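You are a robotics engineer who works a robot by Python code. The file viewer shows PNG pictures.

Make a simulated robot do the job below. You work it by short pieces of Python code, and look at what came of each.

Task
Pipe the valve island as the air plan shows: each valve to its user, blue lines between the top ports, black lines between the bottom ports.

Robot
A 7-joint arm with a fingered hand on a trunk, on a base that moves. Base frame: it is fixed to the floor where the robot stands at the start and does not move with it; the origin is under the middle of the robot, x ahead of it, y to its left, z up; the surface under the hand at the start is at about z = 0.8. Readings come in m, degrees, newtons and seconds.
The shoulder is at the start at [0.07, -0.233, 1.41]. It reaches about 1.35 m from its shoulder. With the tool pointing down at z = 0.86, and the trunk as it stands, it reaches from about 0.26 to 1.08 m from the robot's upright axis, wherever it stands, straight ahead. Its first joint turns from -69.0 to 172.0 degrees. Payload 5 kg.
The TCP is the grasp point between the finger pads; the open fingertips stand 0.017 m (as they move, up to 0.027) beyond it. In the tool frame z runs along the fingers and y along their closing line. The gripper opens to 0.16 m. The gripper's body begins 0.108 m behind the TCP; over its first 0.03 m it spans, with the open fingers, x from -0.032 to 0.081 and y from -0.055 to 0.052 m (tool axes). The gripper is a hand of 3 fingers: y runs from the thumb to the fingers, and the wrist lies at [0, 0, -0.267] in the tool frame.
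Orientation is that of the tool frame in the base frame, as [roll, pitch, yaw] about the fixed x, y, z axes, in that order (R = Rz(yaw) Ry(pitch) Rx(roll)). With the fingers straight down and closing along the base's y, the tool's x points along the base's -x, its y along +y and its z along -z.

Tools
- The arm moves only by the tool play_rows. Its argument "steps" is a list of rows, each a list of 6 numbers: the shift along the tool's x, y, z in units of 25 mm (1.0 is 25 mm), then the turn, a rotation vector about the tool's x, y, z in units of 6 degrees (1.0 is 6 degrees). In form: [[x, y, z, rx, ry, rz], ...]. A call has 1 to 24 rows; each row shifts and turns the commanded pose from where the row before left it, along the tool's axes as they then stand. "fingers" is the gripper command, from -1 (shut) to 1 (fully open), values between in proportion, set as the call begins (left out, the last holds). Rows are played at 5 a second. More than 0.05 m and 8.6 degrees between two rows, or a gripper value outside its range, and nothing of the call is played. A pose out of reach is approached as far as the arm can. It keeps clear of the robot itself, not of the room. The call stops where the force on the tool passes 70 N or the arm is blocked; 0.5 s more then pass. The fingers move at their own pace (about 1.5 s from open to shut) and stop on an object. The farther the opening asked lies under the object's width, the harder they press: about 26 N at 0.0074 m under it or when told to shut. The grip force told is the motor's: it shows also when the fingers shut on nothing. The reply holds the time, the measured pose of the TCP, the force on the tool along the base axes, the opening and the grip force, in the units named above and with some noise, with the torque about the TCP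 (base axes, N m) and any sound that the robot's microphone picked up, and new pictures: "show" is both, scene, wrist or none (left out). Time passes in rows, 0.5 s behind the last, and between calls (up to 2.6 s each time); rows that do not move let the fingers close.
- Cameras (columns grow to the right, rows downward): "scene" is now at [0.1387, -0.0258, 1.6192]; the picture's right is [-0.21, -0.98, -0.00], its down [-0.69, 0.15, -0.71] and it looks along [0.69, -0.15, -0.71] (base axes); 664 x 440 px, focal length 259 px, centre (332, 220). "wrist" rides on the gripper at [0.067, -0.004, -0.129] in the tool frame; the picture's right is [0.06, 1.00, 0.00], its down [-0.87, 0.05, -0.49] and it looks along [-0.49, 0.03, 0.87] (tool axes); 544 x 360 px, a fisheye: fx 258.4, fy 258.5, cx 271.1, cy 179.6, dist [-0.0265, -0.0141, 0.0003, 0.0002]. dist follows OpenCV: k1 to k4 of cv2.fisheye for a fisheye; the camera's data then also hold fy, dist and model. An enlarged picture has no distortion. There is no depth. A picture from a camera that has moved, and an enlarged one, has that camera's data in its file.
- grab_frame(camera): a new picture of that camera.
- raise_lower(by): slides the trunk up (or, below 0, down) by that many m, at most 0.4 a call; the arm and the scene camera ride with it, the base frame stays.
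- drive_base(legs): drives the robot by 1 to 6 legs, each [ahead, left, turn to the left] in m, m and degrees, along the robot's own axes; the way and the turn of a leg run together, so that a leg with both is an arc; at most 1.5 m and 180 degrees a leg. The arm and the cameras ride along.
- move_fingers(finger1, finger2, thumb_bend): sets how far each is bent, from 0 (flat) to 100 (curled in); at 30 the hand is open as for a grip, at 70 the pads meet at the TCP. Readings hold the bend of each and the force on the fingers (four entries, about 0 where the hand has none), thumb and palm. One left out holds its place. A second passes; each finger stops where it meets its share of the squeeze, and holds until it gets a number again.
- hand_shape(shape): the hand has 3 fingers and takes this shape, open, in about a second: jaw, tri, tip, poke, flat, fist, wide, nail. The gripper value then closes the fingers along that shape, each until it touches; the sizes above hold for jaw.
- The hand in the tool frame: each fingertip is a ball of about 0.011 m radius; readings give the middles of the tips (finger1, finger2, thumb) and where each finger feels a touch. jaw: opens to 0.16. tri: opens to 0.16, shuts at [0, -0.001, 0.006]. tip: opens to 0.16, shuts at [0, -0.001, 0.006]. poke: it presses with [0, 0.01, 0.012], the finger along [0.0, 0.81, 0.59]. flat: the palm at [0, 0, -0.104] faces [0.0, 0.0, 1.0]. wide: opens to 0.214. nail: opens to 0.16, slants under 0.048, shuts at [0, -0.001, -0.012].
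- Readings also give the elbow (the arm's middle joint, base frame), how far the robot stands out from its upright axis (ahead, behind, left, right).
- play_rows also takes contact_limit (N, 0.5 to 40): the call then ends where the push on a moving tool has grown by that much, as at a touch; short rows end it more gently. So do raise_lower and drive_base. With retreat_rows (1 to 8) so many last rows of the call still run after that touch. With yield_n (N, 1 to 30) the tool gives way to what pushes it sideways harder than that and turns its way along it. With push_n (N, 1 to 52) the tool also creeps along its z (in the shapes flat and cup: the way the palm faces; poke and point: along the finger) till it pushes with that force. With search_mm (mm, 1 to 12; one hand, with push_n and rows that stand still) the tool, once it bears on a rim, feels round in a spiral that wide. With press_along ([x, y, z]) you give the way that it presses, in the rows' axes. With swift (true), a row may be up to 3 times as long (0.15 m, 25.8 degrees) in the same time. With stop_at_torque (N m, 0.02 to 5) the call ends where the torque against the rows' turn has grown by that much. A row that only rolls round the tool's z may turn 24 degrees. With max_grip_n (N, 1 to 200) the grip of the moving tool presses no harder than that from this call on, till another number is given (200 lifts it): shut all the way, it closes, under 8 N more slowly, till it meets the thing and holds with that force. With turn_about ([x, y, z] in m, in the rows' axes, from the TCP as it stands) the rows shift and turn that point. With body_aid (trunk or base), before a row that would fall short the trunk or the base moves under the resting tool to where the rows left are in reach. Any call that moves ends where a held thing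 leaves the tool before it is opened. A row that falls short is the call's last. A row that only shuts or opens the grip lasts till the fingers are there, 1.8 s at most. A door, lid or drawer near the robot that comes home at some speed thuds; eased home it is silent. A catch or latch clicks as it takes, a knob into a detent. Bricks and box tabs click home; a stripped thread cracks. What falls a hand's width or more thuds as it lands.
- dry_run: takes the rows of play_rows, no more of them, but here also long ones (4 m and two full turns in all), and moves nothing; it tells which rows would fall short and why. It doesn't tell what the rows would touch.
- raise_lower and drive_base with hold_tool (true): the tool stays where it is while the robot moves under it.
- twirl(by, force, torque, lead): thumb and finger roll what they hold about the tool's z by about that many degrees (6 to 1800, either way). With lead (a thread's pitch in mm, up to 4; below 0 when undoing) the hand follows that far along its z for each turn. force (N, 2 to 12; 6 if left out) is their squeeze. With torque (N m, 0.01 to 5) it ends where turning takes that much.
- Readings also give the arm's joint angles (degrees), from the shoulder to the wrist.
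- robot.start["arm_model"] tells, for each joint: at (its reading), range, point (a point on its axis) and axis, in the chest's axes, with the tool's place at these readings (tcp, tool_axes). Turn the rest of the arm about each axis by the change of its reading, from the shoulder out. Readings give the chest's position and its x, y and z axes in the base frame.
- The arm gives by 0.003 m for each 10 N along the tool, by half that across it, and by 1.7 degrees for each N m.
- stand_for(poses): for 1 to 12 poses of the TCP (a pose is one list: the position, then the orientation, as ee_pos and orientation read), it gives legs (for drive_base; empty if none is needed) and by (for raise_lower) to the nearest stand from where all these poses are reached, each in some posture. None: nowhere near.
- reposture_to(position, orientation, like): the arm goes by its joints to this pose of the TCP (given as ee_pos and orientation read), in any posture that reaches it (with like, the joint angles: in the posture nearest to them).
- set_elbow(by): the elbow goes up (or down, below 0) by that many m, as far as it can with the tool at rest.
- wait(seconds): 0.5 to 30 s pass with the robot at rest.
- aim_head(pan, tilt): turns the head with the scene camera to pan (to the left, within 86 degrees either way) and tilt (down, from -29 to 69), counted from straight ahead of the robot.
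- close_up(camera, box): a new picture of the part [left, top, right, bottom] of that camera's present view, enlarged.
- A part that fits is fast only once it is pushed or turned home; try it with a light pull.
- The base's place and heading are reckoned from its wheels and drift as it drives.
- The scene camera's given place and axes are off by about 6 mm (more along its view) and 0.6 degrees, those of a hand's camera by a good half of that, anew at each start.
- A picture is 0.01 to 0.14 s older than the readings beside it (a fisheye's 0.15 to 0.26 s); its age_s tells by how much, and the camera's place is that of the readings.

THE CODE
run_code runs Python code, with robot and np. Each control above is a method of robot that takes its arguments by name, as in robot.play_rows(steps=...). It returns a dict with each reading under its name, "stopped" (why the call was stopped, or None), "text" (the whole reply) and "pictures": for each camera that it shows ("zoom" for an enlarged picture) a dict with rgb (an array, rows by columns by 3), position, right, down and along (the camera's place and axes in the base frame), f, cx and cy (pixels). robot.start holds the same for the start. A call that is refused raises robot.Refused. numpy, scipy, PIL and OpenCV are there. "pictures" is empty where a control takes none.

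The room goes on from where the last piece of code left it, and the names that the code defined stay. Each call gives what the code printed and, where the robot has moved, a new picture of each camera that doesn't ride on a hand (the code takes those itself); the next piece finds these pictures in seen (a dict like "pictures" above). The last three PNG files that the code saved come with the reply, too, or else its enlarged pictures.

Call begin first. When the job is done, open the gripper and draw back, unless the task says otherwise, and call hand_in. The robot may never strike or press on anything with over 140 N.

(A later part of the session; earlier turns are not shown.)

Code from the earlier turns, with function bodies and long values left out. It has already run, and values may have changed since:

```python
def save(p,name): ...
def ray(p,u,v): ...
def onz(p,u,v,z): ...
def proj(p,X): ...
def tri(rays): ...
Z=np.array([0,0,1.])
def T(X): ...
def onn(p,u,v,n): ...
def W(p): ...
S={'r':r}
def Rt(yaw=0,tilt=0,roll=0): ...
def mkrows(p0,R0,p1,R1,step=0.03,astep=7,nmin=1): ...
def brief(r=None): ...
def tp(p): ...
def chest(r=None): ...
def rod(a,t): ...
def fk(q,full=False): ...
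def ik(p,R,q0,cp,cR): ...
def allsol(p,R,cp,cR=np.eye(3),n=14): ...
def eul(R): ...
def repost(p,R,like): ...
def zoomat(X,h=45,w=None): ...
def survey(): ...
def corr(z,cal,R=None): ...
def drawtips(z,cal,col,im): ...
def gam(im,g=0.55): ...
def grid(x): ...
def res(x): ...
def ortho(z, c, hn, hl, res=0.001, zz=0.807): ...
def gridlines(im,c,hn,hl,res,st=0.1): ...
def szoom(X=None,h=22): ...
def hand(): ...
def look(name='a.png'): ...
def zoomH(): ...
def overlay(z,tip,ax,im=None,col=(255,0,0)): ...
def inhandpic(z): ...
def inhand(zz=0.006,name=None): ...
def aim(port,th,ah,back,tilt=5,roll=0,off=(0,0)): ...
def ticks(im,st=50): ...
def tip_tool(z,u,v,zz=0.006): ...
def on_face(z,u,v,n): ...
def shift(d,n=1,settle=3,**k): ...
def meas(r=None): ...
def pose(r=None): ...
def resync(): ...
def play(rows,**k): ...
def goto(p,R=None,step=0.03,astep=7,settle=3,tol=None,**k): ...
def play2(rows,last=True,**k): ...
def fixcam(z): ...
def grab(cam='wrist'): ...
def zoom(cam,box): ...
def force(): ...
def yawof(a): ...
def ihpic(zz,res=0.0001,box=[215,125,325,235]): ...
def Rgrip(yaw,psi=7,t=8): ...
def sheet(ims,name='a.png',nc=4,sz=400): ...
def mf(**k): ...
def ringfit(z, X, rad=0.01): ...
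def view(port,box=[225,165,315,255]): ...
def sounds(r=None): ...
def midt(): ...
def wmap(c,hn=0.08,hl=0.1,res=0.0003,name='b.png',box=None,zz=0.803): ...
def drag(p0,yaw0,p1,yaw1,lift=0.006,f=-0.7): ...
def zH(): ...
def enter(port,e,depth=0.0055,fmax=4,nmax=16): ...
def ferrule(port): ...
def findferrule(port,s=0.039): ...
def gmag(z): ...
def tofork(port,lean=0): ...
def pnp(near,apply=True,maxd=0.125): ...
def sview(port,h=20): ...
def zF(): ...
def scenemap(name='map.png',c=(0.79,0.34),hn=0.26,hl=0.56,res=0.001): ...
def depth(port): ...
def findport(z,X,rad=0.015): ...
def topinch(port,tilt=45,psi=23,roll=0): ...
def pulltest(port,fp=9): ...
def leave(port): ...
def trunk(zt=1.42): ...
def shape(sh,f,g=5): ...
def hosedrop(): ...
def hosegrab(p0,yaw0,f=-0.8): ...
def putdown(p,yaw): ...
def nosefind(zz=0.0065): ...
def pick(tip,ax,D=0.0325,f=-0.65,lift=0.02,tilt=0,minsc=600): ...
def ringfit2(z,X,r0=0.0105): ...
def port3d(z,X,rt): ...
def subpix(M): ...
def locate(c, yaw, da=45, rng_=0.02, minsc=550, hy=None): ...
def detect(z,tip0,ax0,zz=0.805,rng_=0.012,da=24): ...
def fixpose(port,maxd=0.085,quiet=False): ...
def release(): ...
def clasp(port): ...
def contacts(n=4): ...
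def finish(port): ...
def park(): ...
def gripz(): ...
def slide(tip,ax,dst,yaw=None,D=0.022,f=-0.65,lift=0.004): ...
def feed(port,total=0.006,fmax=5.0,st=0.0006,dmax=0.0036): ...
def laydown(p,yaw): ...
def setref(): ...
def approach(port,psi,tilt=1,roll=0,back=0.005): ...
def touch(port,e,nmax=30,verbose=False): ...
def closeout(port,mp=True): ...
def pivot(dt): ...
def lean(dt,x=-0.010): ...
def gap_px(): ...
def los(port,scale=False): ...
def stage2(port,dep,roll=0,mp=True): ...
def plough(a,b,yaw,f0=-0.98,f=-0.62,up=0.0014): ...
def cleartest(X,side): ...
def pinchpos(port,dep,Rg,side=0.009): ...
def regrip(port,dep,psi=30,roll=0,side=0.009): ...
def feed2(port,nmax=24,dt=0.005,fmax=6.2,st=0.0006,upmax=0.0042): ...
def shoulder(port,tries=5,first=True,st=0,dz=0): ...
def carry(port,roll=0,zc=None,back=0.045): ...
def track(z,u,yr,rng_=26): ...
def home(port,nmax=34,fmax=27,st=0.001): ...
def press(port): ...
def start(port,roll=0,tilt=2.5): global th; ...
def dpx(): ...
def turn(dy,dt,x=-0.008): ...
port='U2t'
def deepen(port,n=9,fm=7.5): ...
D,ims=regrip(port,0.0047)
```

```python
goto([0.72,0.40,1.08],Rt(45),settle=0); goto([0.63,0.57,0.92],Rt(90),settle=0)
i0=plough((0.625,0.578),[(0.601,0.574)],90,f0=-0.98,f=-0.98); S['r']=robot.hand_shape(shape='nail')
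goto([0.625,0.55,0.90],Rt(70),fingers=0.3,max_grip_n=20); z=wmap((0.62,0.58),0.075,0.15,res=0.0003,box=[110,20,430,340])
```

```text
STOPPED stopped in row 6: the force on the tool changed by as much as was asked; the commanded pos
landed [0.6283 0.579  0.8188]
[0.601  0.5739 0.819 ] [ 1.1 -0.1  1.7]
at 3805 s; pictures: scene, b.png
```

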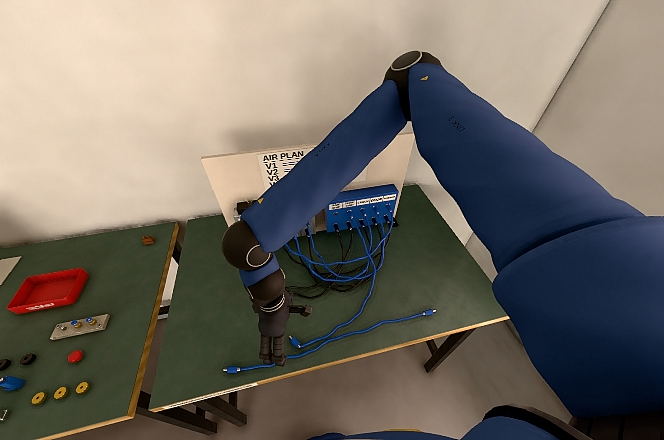

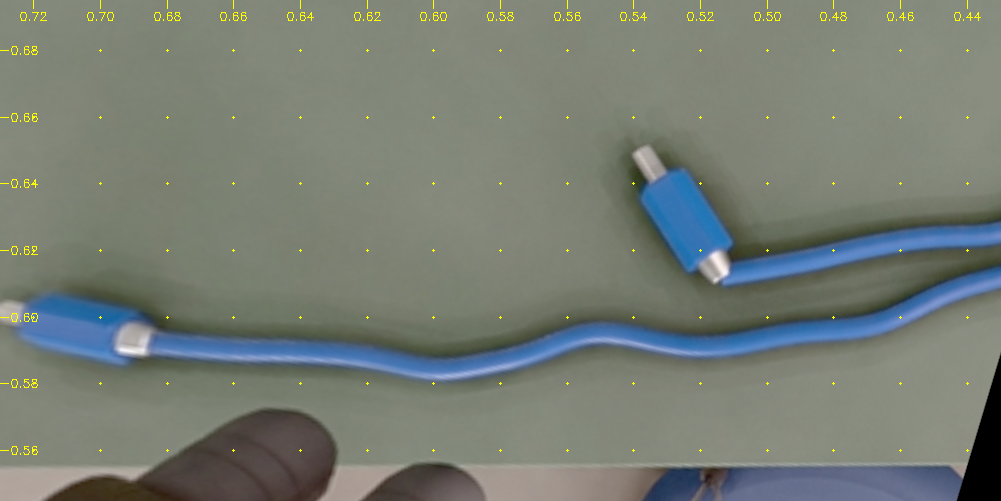

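```python
tip,ax,im=locate((0.631,0.526),31,da=10,rng_=0.008); i0=pick(tip,ax,D=0.0235,f=-0.72,lift=0.02)
p,R=pose(); goto([0.68,0.56,0.87],Rt(45),step=0.01,astep=3,settle=0); goto([0.80,0.69,0.87],Rt(62),step=0.012,astep=3,settle=0); hand()
goto([0.805,0.70,0.82],Rt(62),step=0.012,settle=0); goto([0.806,0.703,0.796],step=0.003,contact_limit=2.5); play([[0]*6]*5,fingers=-0.6,max_grip_n=20); shift([0,0,0.06],n=4,settle=0)
i1=zH(); goto([0.78,0.6,1.05],Rt(30),settle=0); park(); sheet([i0,i1]); _=scenemap()
```

```text
located [0.6506 0.5371 0.805 ] 34.0 996
STOPPED stopped in row 7: the force on the tool changed by as much as was asked; the commanded pos
down [0.6274 0.5275 0.7998] score 1158
tips [[0.0151, 0.0143, -0.0113], [-0.0152, 0.013, -0.0118], [-0.0006, -0.0157, -0.013]] ff [1.6, 2.2, 0.1, 0.1, 3.5, 0.0] gap 0.0073 5.0 {'touch': [[0.0146, 0.0052, -0.0055], [-0.0115, 0.0057, -0.0065], [0.0009, -0.0062, -0.0069]]}
tips [[0.0151, 0.0143, -0.0113], [-0.0152, 0.013, -0.0118], [-0.0006, -0.0157, -0.013]] ff [1.6, 2.4, 0.1, 0.1, 3.7, 0.0] gap 0.0073 4.2 {'touch': [[0.0137, 0.0061, -0.0047], [-0.0109, 0.0058, -0.0041], [0.0012, -0.0072, -0.0072]]}
STOPPED stopped in row 8: the force on the tool changed by as much as was asked; the commanded pos
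at 3842 s; pictures: scene, a.png, map.png
```

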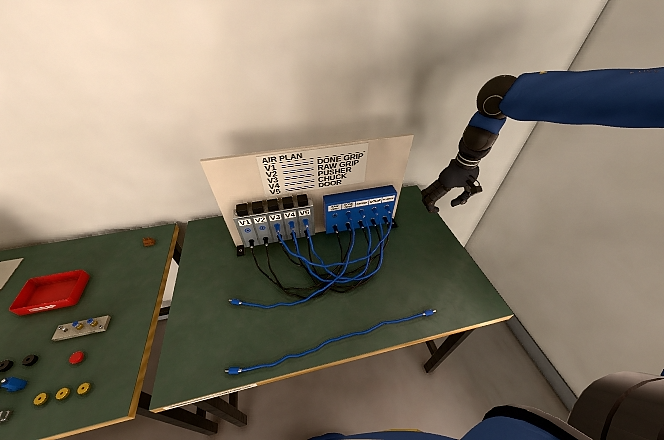

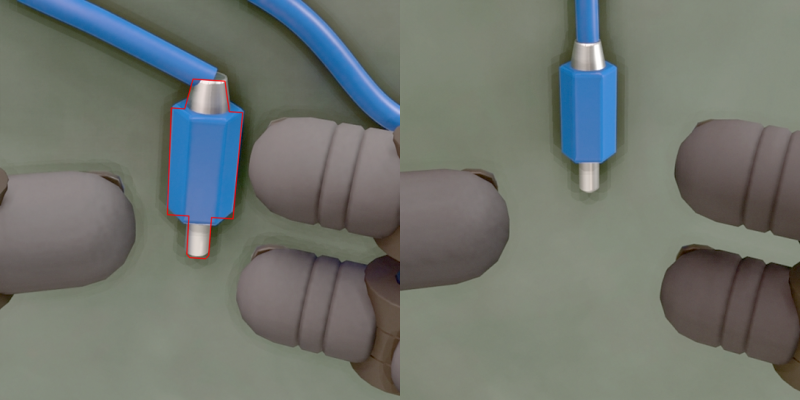

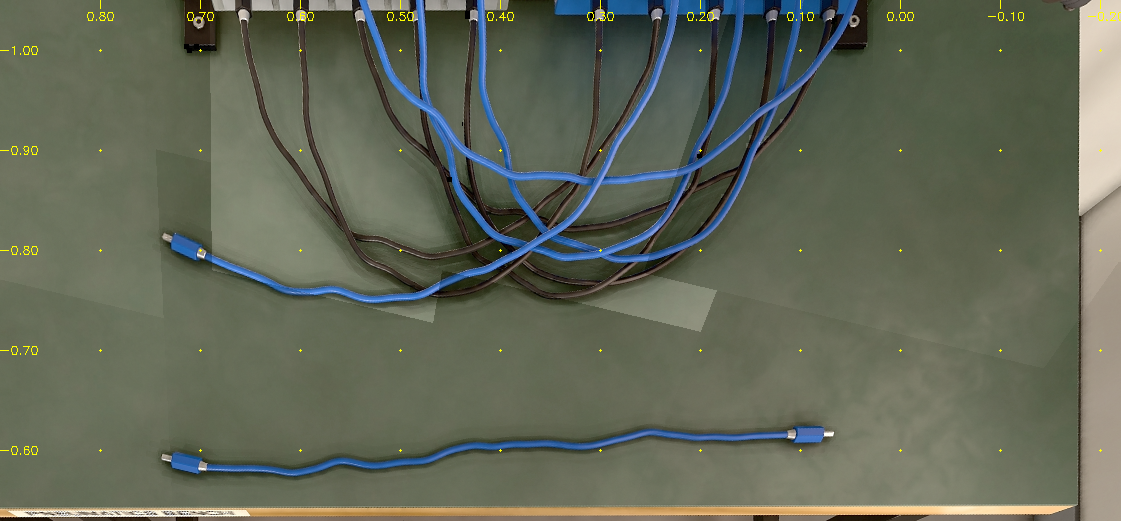

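```python
goto([0.72,0.40,1.08],Rt(45),settle=0); goto([0.62,0.68,0.92],Rt(80),settle=0)
tip,ax,im=locate((0.593,0.705),77,da=12,rng_=0.012); c,y,i1=slide(tip,ax,(0.10,-0.005),yaw=68,D=0.034,f=-0.68)
goto([0.70,0.62,0.98],Rt(50),settle=0); goto([0.72,0.25,1.02],Rt(-20),settle=0); goto([0.64,0.10,0.92],Rt(-80),settle=0)
port='U1t'
tip,ax,im=locate((0.62,0.086),-88,da=15,rng_=0.018); i0=pick(tip,ax,D=0.0362,f=-0.71); carry(port,roll=-9,back=0.075,zc=1.03); dep,ims=start(port,roll=-9); sheet([i0]+ims+[sview(port)],nc=3)
```

```text
located [0.6002 0.7257 0.805 ] 77.0 1274
STOPPED stopped in row 5: the force on the tool changed by as much as was asked; the commanded pos
down [0.5918 0.6921 0.8001] score 1313
tips [[0.0144, 0.008, -0.0109], [-0.0163, 0.0132, -0.0118], [0.0001, -0.0187, -0.0134]] ff [1.3, 1.1, 0.0, 0.0, 3.6, 0.0] gap 0.0054 3.5 {'touch': [[0.0072, 0.0048, -0.0091], [-0.0154, 0.006, -0.0084], [-0.0002, -0.0095, -0.0084]]}
STOPPED stopped in row 3: the force on the tool changed by as much as was asked; the commanded pos
located [0.6251 0.0608 0.805 ] -86.0 894
STOPPED stopped in row 7: the force on the tool changed by as much as was asked; the commanded pos
down [0.6225 0.0976 0.7982] score 958
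tips [[0.0145, 0.0071, -0.012], [-0.0152, 0.0167, -0.0121], [0.0001, -0.0183, -0.013]] ff [0.0, 2.3, 0.1, 0.0, 5.0, 0.0] gap 0.0054 5.5 {'touch': [None, [-0.0161, 0.007, -0.0085], [0.0017, -0.01, -0.0095]]}
tips [[0.0145, 0.0071, -0.012], [-0.0152, 0.0167, -0.0121], [0.0001, -0.0183, -0.013]] ff [0.1, 2.3, 0.0, 0.0, 4.8, 0.1] gap 0.0054 4.9 {'touch': [None, [-0.0161, 0.0071, -0.0078], [0.0015, -0.0084, -0.0085]]}
nose [ 0.0324 -0.0012  0.0077] yaw 4.5 score 379
nose length seen 8.5
ref -0.2 -53.0 54 55 90
aligned [ 4.   0.4 -1. ] (0.0, -0.4, 0) [-0.1  0.5 -0.7] (np.float64(0.003982588219108241), 97)
1.4,0.2,0.5 | 1.0,0.0,-1.1 | 0.6,-0.2,-0.8 | 0.2,0.2,0.0 | -0.2,-0.9,1.3
touch [-0.2 -0.9  1.3] (0.0, -10.0, 0) [-0.1  0.1  0.3] 0.1 0.3 100
feed tilt 3.1 d0 -1.0 -0.9:0.7/-0.2N(-13) -0.9:0.7/-0.2N(-13) -0.6:0.7/-0.4N(-14) 0.1:2.1/-0.7N(-15) 0.2:2.1/-0.1N(-15) 1.3:4.4/0.1N(-19) 1.3:4.1/-0.2N(-19) 1.5:6.8/0.2N(-19) ^1.6:5.9/0.3N(-20) 1.7:6.4/0.4N(-23) ^1.9:5.6/0.1N(-25) 1.9:7.8/0.3N(-25) ^2.4:6.5/0.2N(-25) ^2.7:5.5/-0.3N(-26) 2.8:5.2/-0.2N(-26) 3.7:6.3/-0.0N(-28) ^3.6:6.9/0.9N(-28) ^3.8:6.6/0.1N(-30) ^4.5:5.4/-0.7N(-33) [-5.4  0.2 -0.7] [0.2, 2.3, 0.1, 0.0, 5.2, 0.1]
at 3940 s; pictures: scene, a.png
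```

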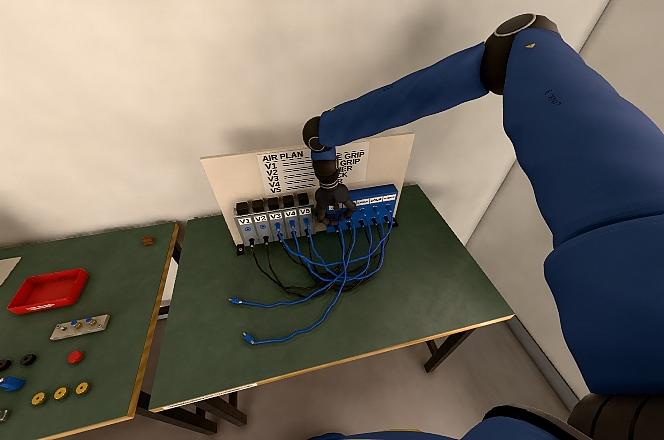

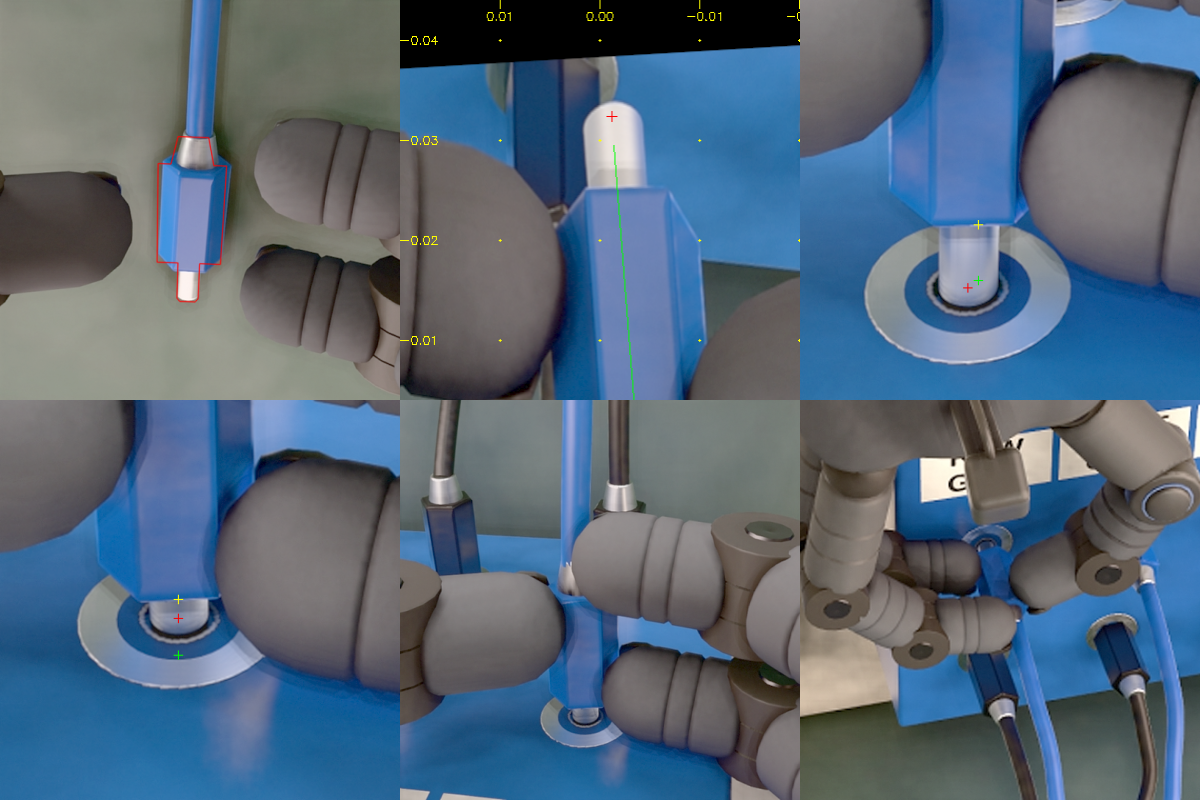

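```python
dep,_=deepen(port,n=3,fm=7); D,ims=regrip(port,min(dep,0.005)); sheet(ims[:4])
```

```text
5.2 (0.0, -35.8, 0) [-6.6  0.1 -0.8] [0.3, 2.5, 0.0, 0.0, 5.4, 0.0] [-0.0187, 0.0081, -0.0059]
fix [ 0.6 -1.   1.3] [('U1b', 80), ('U1t', 82), ('U2b', 63), ('U2t', 81)] [0.2 0.1 0.1 0.3]
fix [-0.1  0.5 -0.5] [('U1b', 68), ('U1t', 82), ('U2b', 51), ('U2t', 81)] [0.2 0.2 0.2 0.2]
fix [ 0.7 -0.8  0.5] [('U1b', 82), ('U1t', 68), ('U2b', 51)] [0.2 0.2 0.2]
[ 0.5 -0.1 -0. ]
contacts f2 [ 3.8 -8.7 -0.7] thumb [ 3.7 10.   0.4] ff [0.0, 1.3, 0.0, 0.0, 3.3, 0.0] dy 0.0308 [-0.3 -0.6  0.4]
  mid [-38.7  -0.7  -1.4]
at 3968 s; pictures: scene, a.png
```

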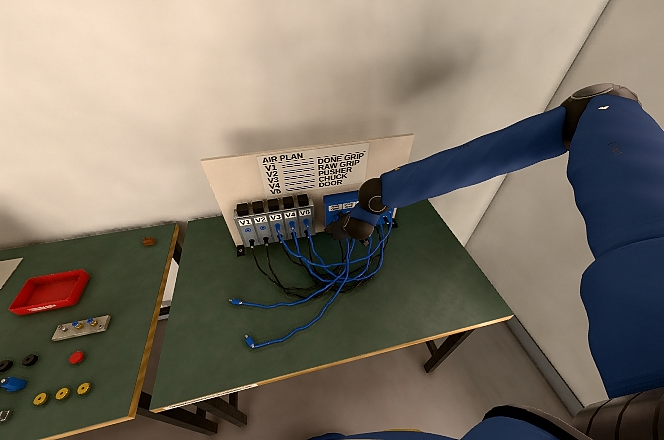

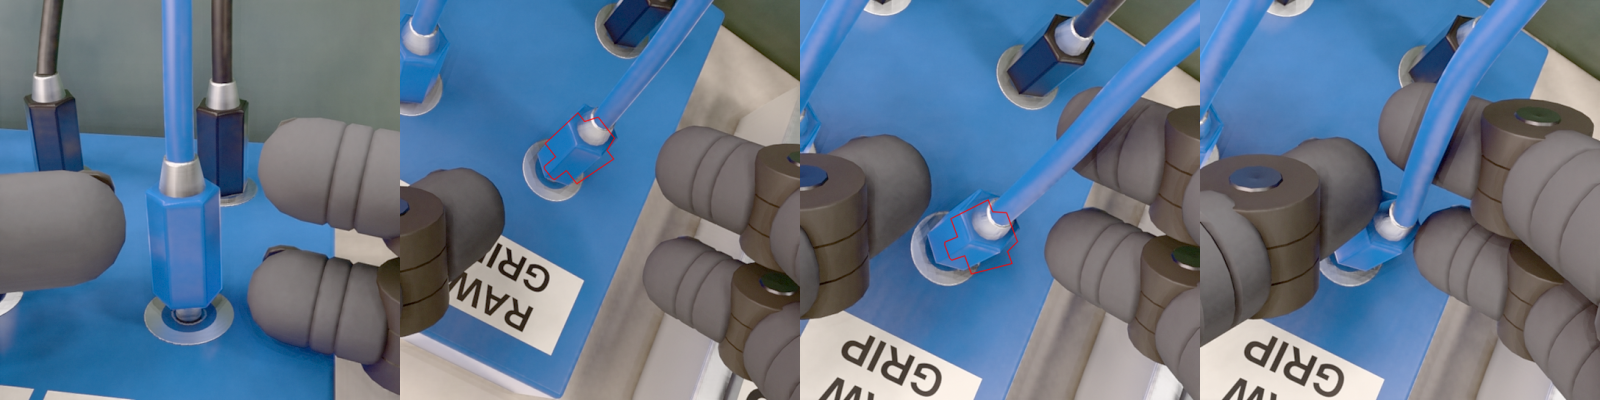

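```python
closeout(port)
```

```text
contacts f2 [ 3.9 -6.4 -1.2] thumb [ 3.9  7.8 -1.2] ff [0.0, 5.7, 0.0, 0.0, 9.4, 0.0] dy 0.0273 [-0.  -1.5  0.4]
contacts f2 [ 4.8 -7.1 -0.8] thumb [6.1 6.9 1.1] ff [0.1, 2.3, 0.1, 0.0, 7.5, 0.0] dy 0.0239 [-4.3 -2.   0.6]
-41/-0:4 -40/-0:6 -40/-0:6 -41/-1:8 -39/-1:8 -39/0:10 -39/-0:12 -38/0:13 -36/-1:10 ['heard: snap'] mid [-36.4   1.8  -0.8] [-9.7 -0.4  0.2] [0.0, 15.0, 0.0, 0.0, 14.4, 0.0]
pull [2.1, 4.4, 6.5, 8.8] HOLDS
['U1b', 'U1t', 'U2b', 'U2t', 'U3b', 'U3t', 'U4b', 'U4t', 'U5b', 'U5t', 'V1b', 'V2b', 'V3b', 'V3t', 'V4b', 'V4t', 'V5b', 'V5t']
at 4009 s; pictures: scene, map.png, a.png
```

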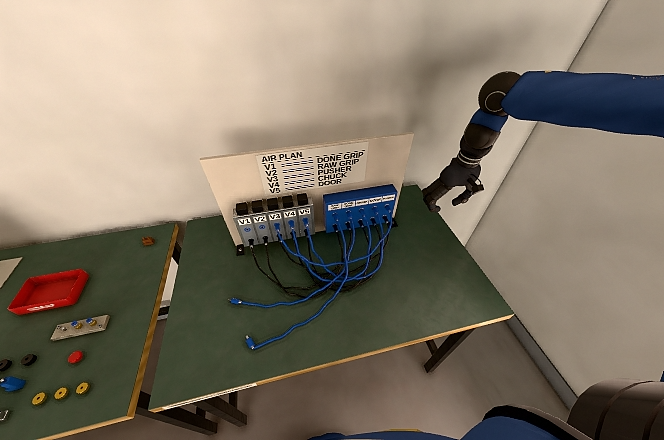

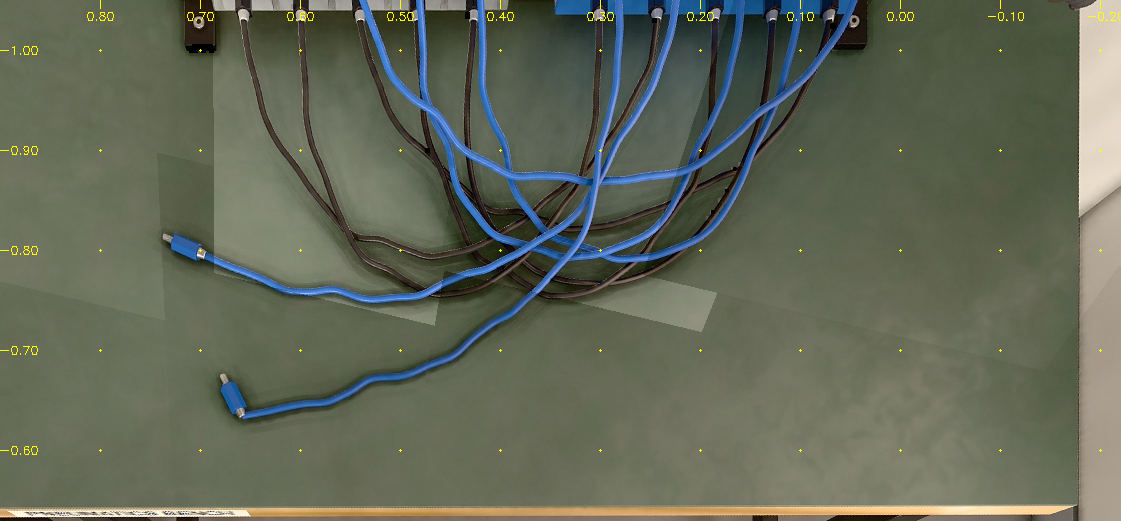

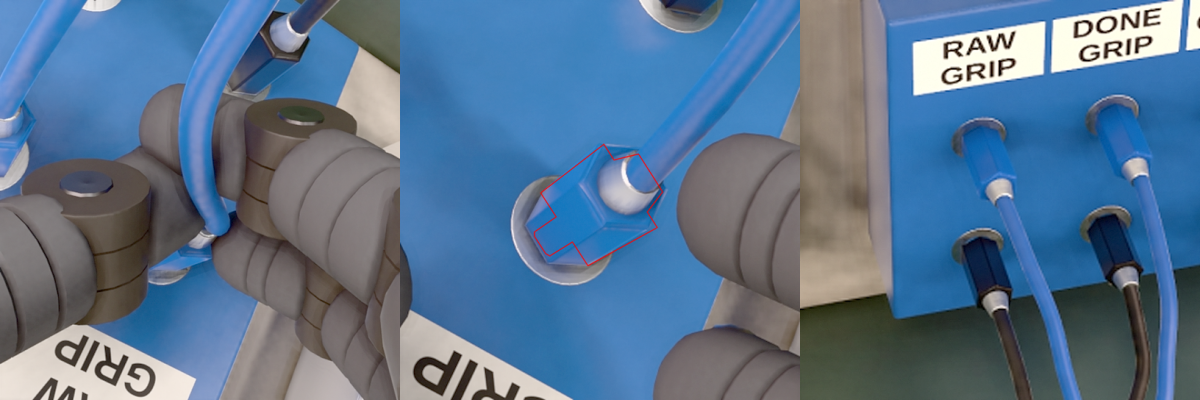

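```python
port='V2t'
goto([0.74,0.45,1.08],Rt(20),settle=0); goto([0.66,0.65,0.93],Rt(27),settle=0)
tip,ax,im=locate((0.66,0.656),27,da=12,rng_=0.012); i0=pick(tip,ax,D=0.036,f=-0.71); carry(port,roll=-9,back=0.075,zc=1.02); dep,ims=start(port,roll=-9); sheet([i0]+ims+[sview(port)],nc=3)
```

```text
located [0.6825 0.6647 0.805 ] 27.0 966
STOPPED stopped in row 7: the force on the tool changed by as much as was asked; the commanded pos
down [0.6475 0.6474 0.8   ] score 1060
tips [[0.0151, 0.0068, -0.0113], [-0.0149, 0.0156, -0.0117], [0.0, -0.0169, -0.013]] ff [0.1, 2.2, 0.0, 0.0, 4.9, 0.1] gap 0.0051 4.7 {'touch': [None, [-0.0157, 0.0083, -0.0087], [0.0018, -0.0076, -0.0084]]}
tips [[0.0154, 0.0068, -0.011], [-0.0149, 0.0156, -0.0117], [0.0, -0.0169, -0.013]] ff [0.0, 2.0, 0.0, 0.0, 5.2, 0.0] gap 0.0052 4.9 {'touch': [None, [-0.0163, 0.0077, -0.0085], [0.0009, -0.0082, -0.0086]]}
nose [ 0.0324 -0.0009  0.008 ] yaw 3.0 score 286
nose length seen 8.2
ref 0.1 -51.0 54 57 90
aligned [ 5.6 -0.4  0.8] (0.0, -0.3, 0) [-0.1 -0.1  0. ] (np.float64(0.0056226174799624), 95)
2.8,0.4,-0.7 | 2.4,-0.0,0.2 | 2.0,0.3,-0.8 | 1.6,0.0,0.5 | 1.2,-0.2,-0.6
touch [ 1.2 -0.2 -0.6] (0.0, 0.1, 0) [-0.4  1.   0.2] 1.3 0.6 89
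feed tilt 2.8 d0 0.6 0.7:0.6/0.2N(0) 0.7:0.5/0.3N(0) 0.9:0.8/0.5N(0) 1.5:2.2/0.5N(0) 1.9:3.0/0.5N(0) 2.6:3.4/0.2N(-2) 2.6:4.2/0.5N(-1) 2.8:4.8/1.0N(-1) 2.7:6.7/0.5N(-3) ^3.9:4.1/0.2N(-4) 4.1:3.3/0.2N(-3) 4.6:6.1/0.7N(-4) 4.7:5.6/0.8N(-4) 5.8:6.1/0.4N(-5) [-6.1  0.6  0.4] [0.1, 3.4, 0.0, 0.0, 5.6, 0.1]
at 4069 s; pictures: scene, a.png
```

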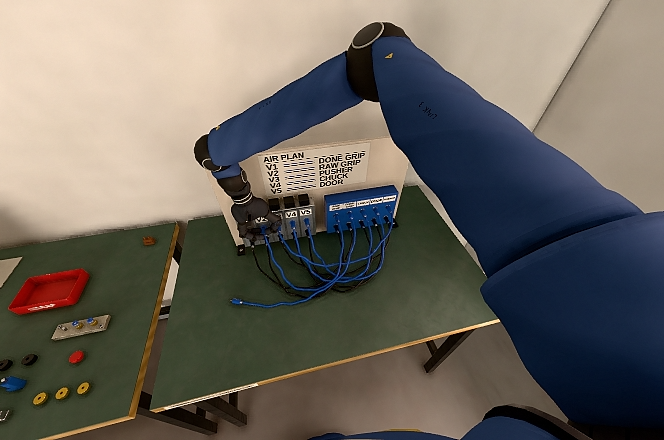

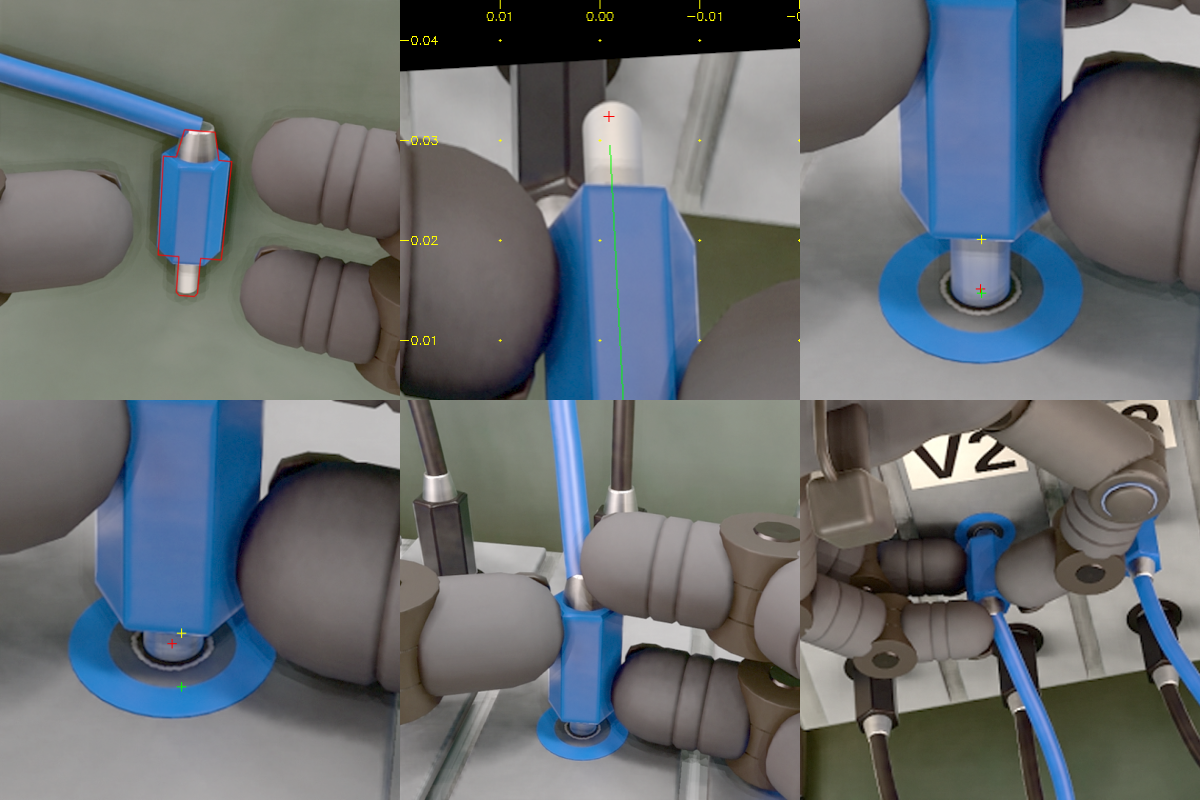

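```python
D,ims=regrip(port,0.0052); sheet(ims[:4])
```

```text
fix [-0.3 -0.1 -1.6] [('V1b', 75), ('V2b', 66), ('V2t', 87), ('V3b', 68), ('V3t', 85)] [0.4 0.  0.  0.2 0.2]
fix [-0.5  0.2  1.2] [('V1b', 79), ('V1t', 54), ('V2b', 62), ('V2t', 87), ('V3b', 84), ('V3t', 82)] [0.4 0.3 0.1 0.  0.3 0.2]
fix [ 1.1 -0.8 -0.9] [('V1t', 111), ('V2b', 67), ('V2t', 72), ('V3b', 84)] [0.2 0.1 0.1 0.1]
[-0.4  0.2 -0.1]
contacts f2 [ 3.2 -8.1  1.7] thumb [3.4 9.4 0.7] ff [0.0, 2.1, 0.1, 0.0, 1.7, 0.0] dy 0.0301 [-0.6  0.2  0.3]
  mid [-37.7  -0.1   1.9]
at 4097 s; pictures: scene, a.png
```

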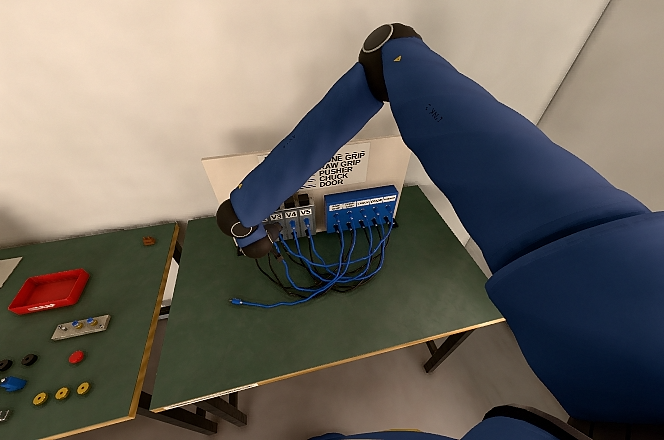

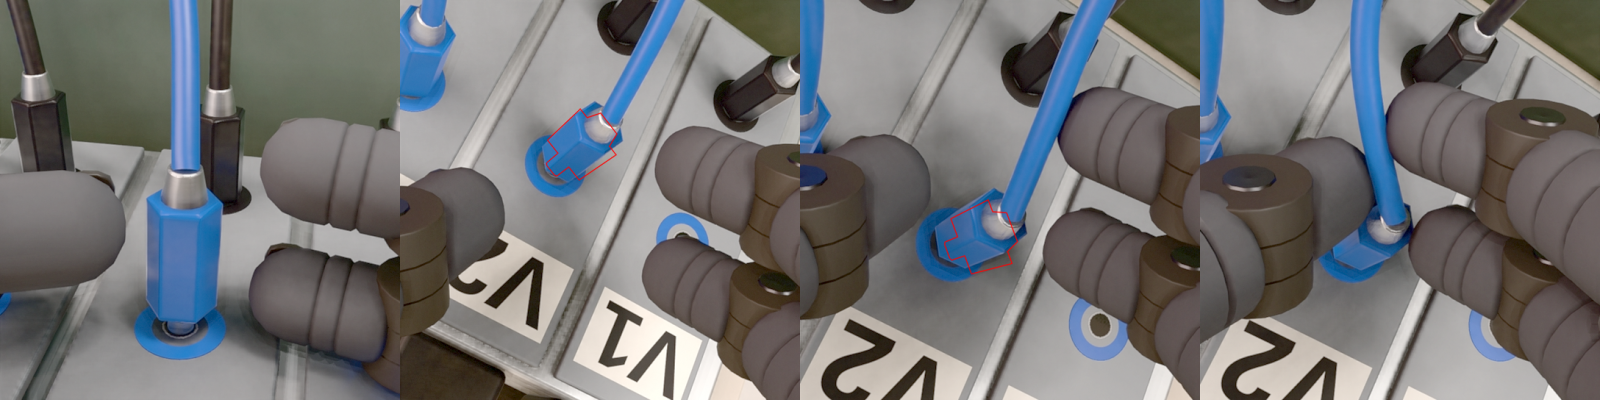

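```python
closeout(port)
```

```text
contacts f2 [ 4.  -7.1  1.3] thumb [ 4.3  8.2 -0.3] ff [0.0, 4.3, 0.0, 0.0, 3.1, 0.0] dy 0.0285 [-0.5  0.  -0.3]
contacts f2 [ 2.1 -5.6  0.2] thumb [5.6 7.8 0.3] ff [0.0, 12.1, 0.0, 0.1, 8.4, 0.1] dy 0.0254 [-0.7  0.4  0.2]
-38/2:2 -38/3:5 -38/2:6 -38/-0:8 -37/0:9 -36/1:10 -37/0:10 -36/1:12 -34/0:10 -33/1:10 ['heard: snap'] mid [-32.6   0.1   0.5] [-9.8  0.4  0.3] [0.0, 15.5, 0.1, 0.1, 13.7, 0.0]
pull [5.1, 7.3, 8.8] HOLDS
['U1b', 'U1t', 'U2b', 'U2t', 'U3b', 'U3t', 'U4b', 'U4t', 'U5b', 'U5t', 'V1b', 'V2b', 'V2t', 'V3b', 'V3t', 'V4b', 'V4t', 'V5b', 'V5t']
at 4138 s; pictures: scene, map.png, a.png
```

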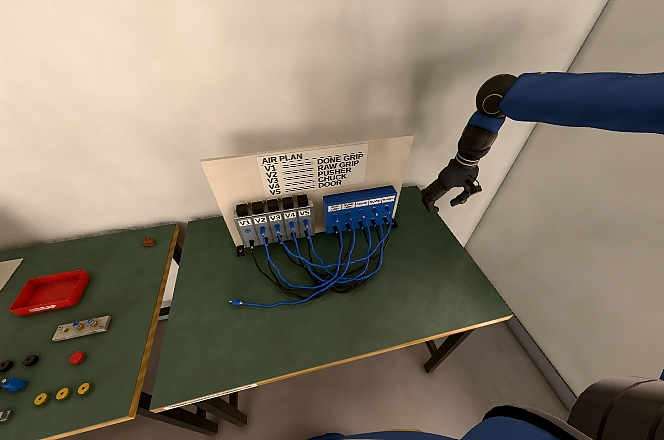

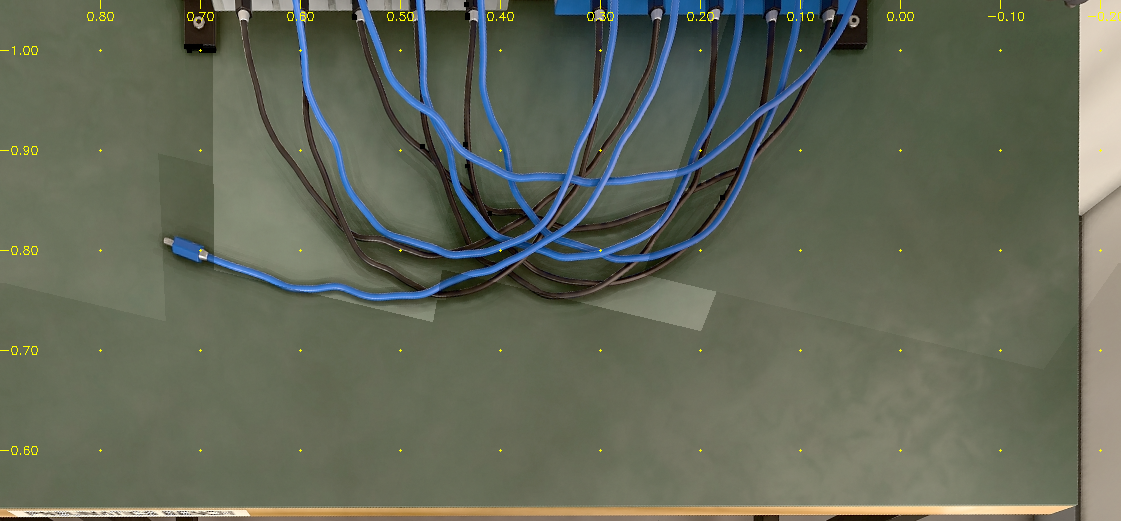

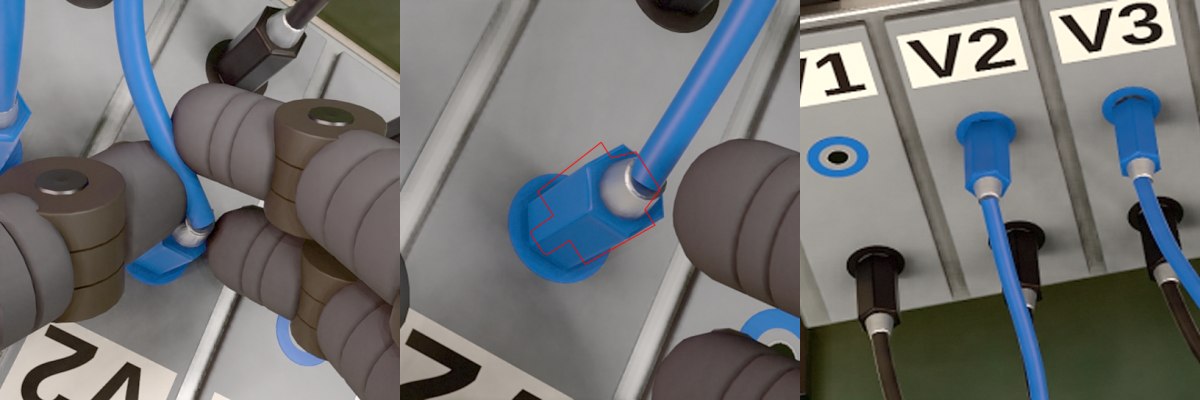

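```python
port='V1t'
goto([0.78,0.50,1.08],Rt(30),settle=0); goto([0.79,0.69,0.95],Rt(65),settle=0)
tip,ax,im=locate((0.806,0.704),68,da=12,rng_=0.012); i0=pick(tip,ax,D=0.036,f=-0.71); carry(port,roll=-9,back=0.075,zc=1.0); dep,ims=start(port,roll=-9); sheet([i0]+ims+[sview(port)],nc=3)
```

```text
located [0.8114 0.7224 0.805 ] 70.0 1232
STOPPED stopped in row 7: the force on the tool changed by as much as was asked; the commanded pos
down [0.7982 0.6881 0.7992] score 1221
tips [[0.0152, 0.0069, -0.0121], [-0.0149, 0.0153, -0.0125], [-0.0006, -0.0189, -0.0125]] ff [0.0, 2.1, 0.0, 0.0, 4.8, 0.0] gap 0.0059 4.8 {'touch': [None, [-0.0155, 0.007, -0.0078], [0.0012, -0.0101, -0.0089]]}
tips [[0.0152, 0.0069, -0.0121], [-0.0149, 0.0153, -0.0125], [-0.0001, -0.0181, -0.0138]] ff [0.1, 2.1, 0.0, 0.0, 4.4, 0.1] gap 0.0059 5.2 {'touch': [None, [-0.0165, 0.0072, -0.0084], [0.0014, -0.009, -0.0097]]}
nose [ 0.0328 -0.0015  0.0074] yaw 4.0 score 309
nose length seen 8.7
ref -0.3 -54.8 54 59 90
aligned [5.6 1.1 0.1] (0.0, 0.0, 0) [-0.1  0.4 -0.1] (np.float64(0.005633433842948232), 88)
1.6,0.1,0.2 | 1.2,0.6,0.4 | 0.8,-0.0,0.3 | 0.4,-0.4,-0.8 | 0.0,0.9,0.7
touch [0.  0.9 0.7] (0.0, -13.6, 0) [ 0.2  0.3 -0.4] 0.3 -0.2 66
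Traceback (most recent call last):
  File "code229", line 3, in <module>
    tip,ax,im=locate((0.806,0.704),68,da=12,rng_=0.012); i0=pick(tip,ax,D=0.036,f=-0.71); carry(port,roll=-9,back=0.075,zc=1.0); dep,ims=start(port,roll=-9); sheet([i0]+ims+[sview(port)],nc=3)
                                                                                                                                         ~~~~~^^^^^^^^^^^^^^
  File "code196", line 13, in start
    if abs(sl[1])>13 or abs(e[1])>0.0012 or e[2]>0.0014 or e[2]<(-0.0022 if sl[1]>1 else -0.0014): sheet([o[:400],im]+ims[-2:]); raise RuntimeError('off at touch')
                                                                                                                                 ^^^^^^^^^^^^^^^^^^^^^^^^^^^^^^^^^^
RuntimeError: off at touch
at 4187 s; pictures: scene, a.png
```

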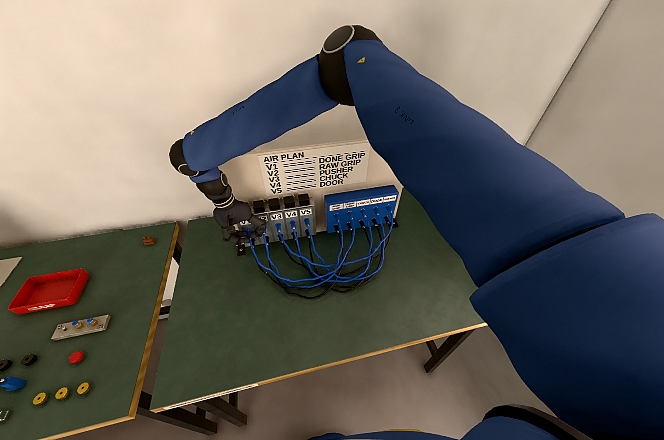

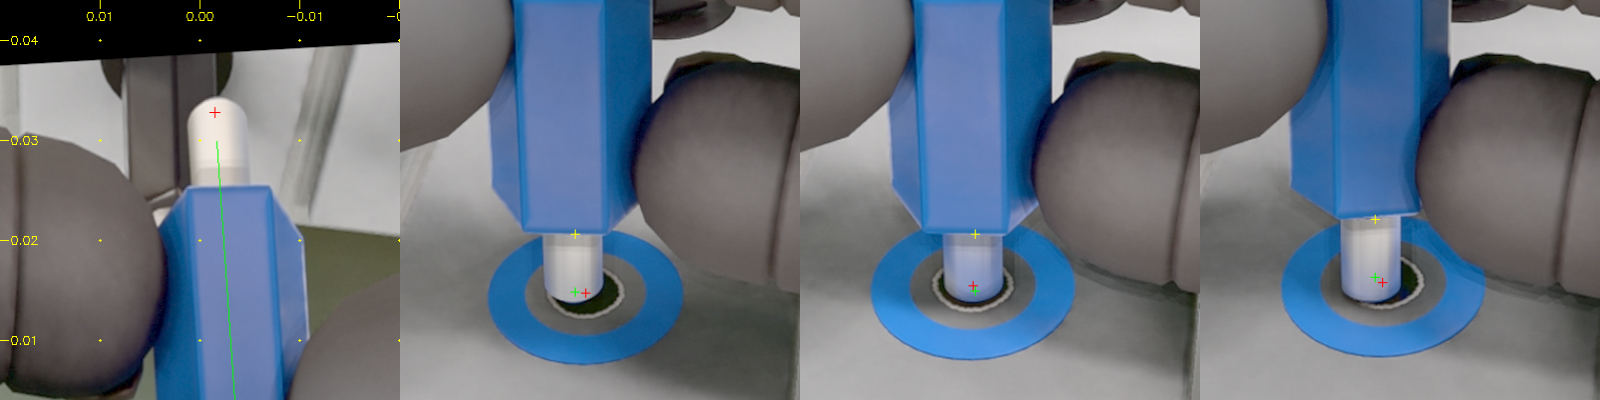

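```python
x0,y0,u,v=S['ref']; S['ref']=(x0,y0,u-4,v+12); ims=[]
for i in range(3):
    e,sl,im=los(port); ims.append(im); print((e*1000).round(1),sl,(force()-S['f0']).round(1),round(S['en'][0]*1000,1))
    if abs(e[1])<0.0004 and abs(e[2])<0.0006: break
    shift([0,0.8*e[1],0.6*e[2]],settle=4)
hand(); sheet(ims+[zH()])
```

```text
[ 0.   1.  -0.6] (0.0, -17.2, 0) [ 0.2  0.3 -0.4] 0.0
[ 0.  -0.5  0.6] (0.0, -17.6, 0) [-0.3  0.1 -0.1] -0.1
[ 0.   0.  -0.3] (0.0, -17.6, 0) [-0.  -0.2 -0.1] -0.3
tips [[0.0154, 0.0059, -0.0112], [-0.0155, 0.0137, -0.0122], [0.0007, -0.017, -0.0126]] ff [0.0, 1.9, 0.1, 0.1, 5.8, 0.2] gap 0.0031 4.9 {'touch': [None, [-0.0165, 0.005, -0.0094], [0.0021, -0.0093, -0.0022]]}
at 4191 s; pictures: scene, a.png
```

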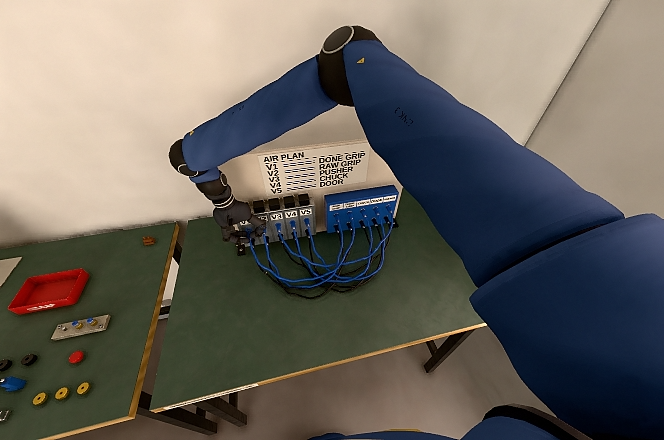

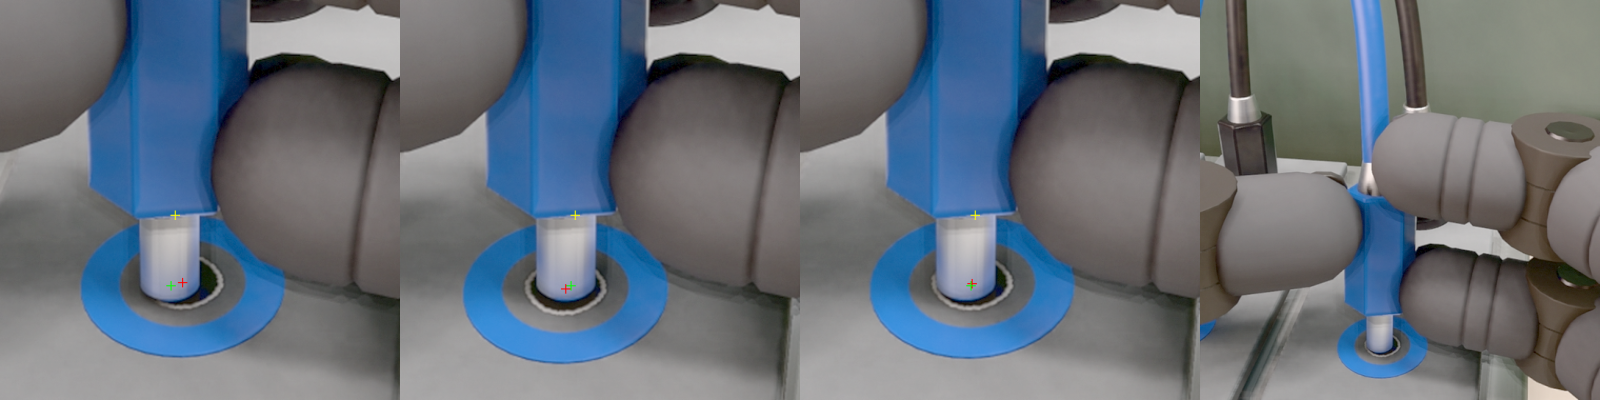

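```python
shift([-0.004,0,0],settle=0); shift([-0.05,0.01,0.0],n=6,settle=0)
goto([0.85,0.68,0.90],Rt(40),step=0.008,astep=2.5,settle=0); goto([0.83,0.695,0.825],Rt(58),step=0.008,astep=2.5,settle=0); hand()
goto([0.831,0.697,0.796],step=0.003,contact_limit=2.5); play([[0]*6]*5,fingers=-0.6,max_grip_n=20); p_,R=pose(); shift([0,0,0.05],n=4,settle=0)
c=p_-R[:,0]*0.012; tip,ax,im=locate(c,58,da=30,rng_=0.02); sheet([im,zH()])
```

```text
tips [[0.0154, 0.0059, -0.0112], [-0.0155, 0.0137, -0.0122], [0.0007, -0.017, -0.0126]] ff [0.0, 1.7, 0.1, 0.0, 5.1, 0.1] gap 0.0031 5.0 {'touch': [None, [-0.016, 0.0056, -0.0085], [0.0015, -0.0092, -0.0031]]}
STOPPED stopped in row 9: the force on the tool changed by as much as was asked; the commanded pos
located [0.8501 0.7254 0.805 ] 59.0 1065
at 4206 s; pictures: scene, a.png
```

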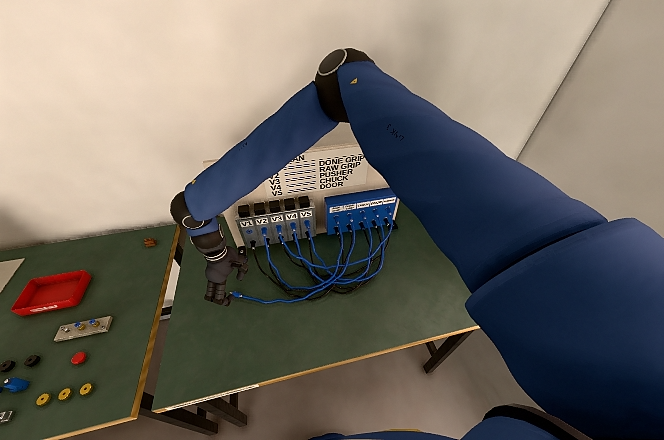

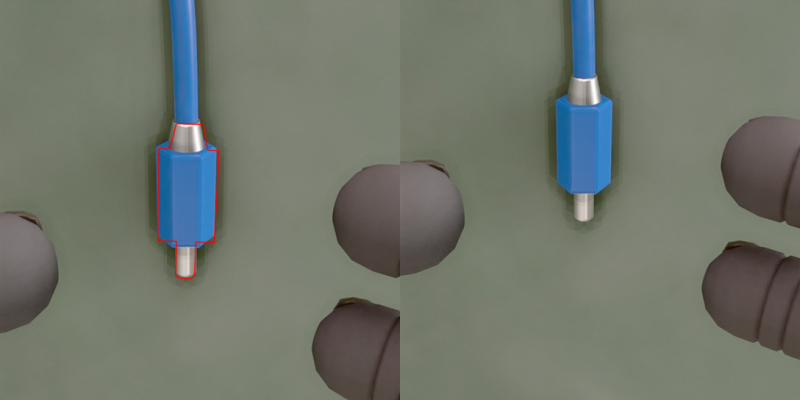

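```python
def pickhi(tip,ax,D=0.036,f=-0.71,up=0.0012):
    side=np.cross(Z,ax); c=tip-ax*D+side*0.001
    goto([c[0],c[1],0.82],Rt(yawof(ax)),step=0.008,astep=4,fingers=f,max_grip_n=20,contact_limit=8)
    z=zoom('wrist',[200,105,340,245]); tip,ax,sc=detect(z,tip,ax,rng_=0.005,da=5); im=overlay(z,tip,ax); c=tip-ax*D+side*0.001
    goto([c[0],c[1],0.805],Rt(yawof(ax)),step=0.005,settle=1,contact_limit=6)
    shift([0,0,-0.009],n=6,settle=1,contact_limit=3); print('down',pose()[0],force().round(1))
    shift([0,0,up]); print(meas()[0],force().round(1))
    play([[0]*6]*8,fingers=-1,max_grip_n=5); shift([0,0,0.015],n=5); hand(); return im
i0=pickhi(tip,ax); th,psi,o=nosefind(gripz()); sheet([i0,o[:400],zH()])
```

```text
STOPPED stopped in row 6: the force on the tool changed by as much as was asked; the commanded pos
down [0.832  0.6951 0.7994] [0.7 0.3 0.4]
[0.8317 0.6967 0.8007] [ 0.3  0.2 -0.2]
tips [[0.0149, 0.0082, -0.0107], [-0.015, 0.0151, -0.0114], [0.0002, -0.0167, -0.0127]] ff [0.2, 1.0, 0.0, 0.0, 3.2, 0.0] gap 0.0046 3.1 {'touch': [None, [-0.016, 0.0059, -0.0076], [0.0009, -0.0093, -0.0082]]}
nose [ 0.0307 -0.0008  0.005 ] yaw 5.5 score 360
nose length seen 8.0
at 4218 s; pictures: scene, a.png
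```

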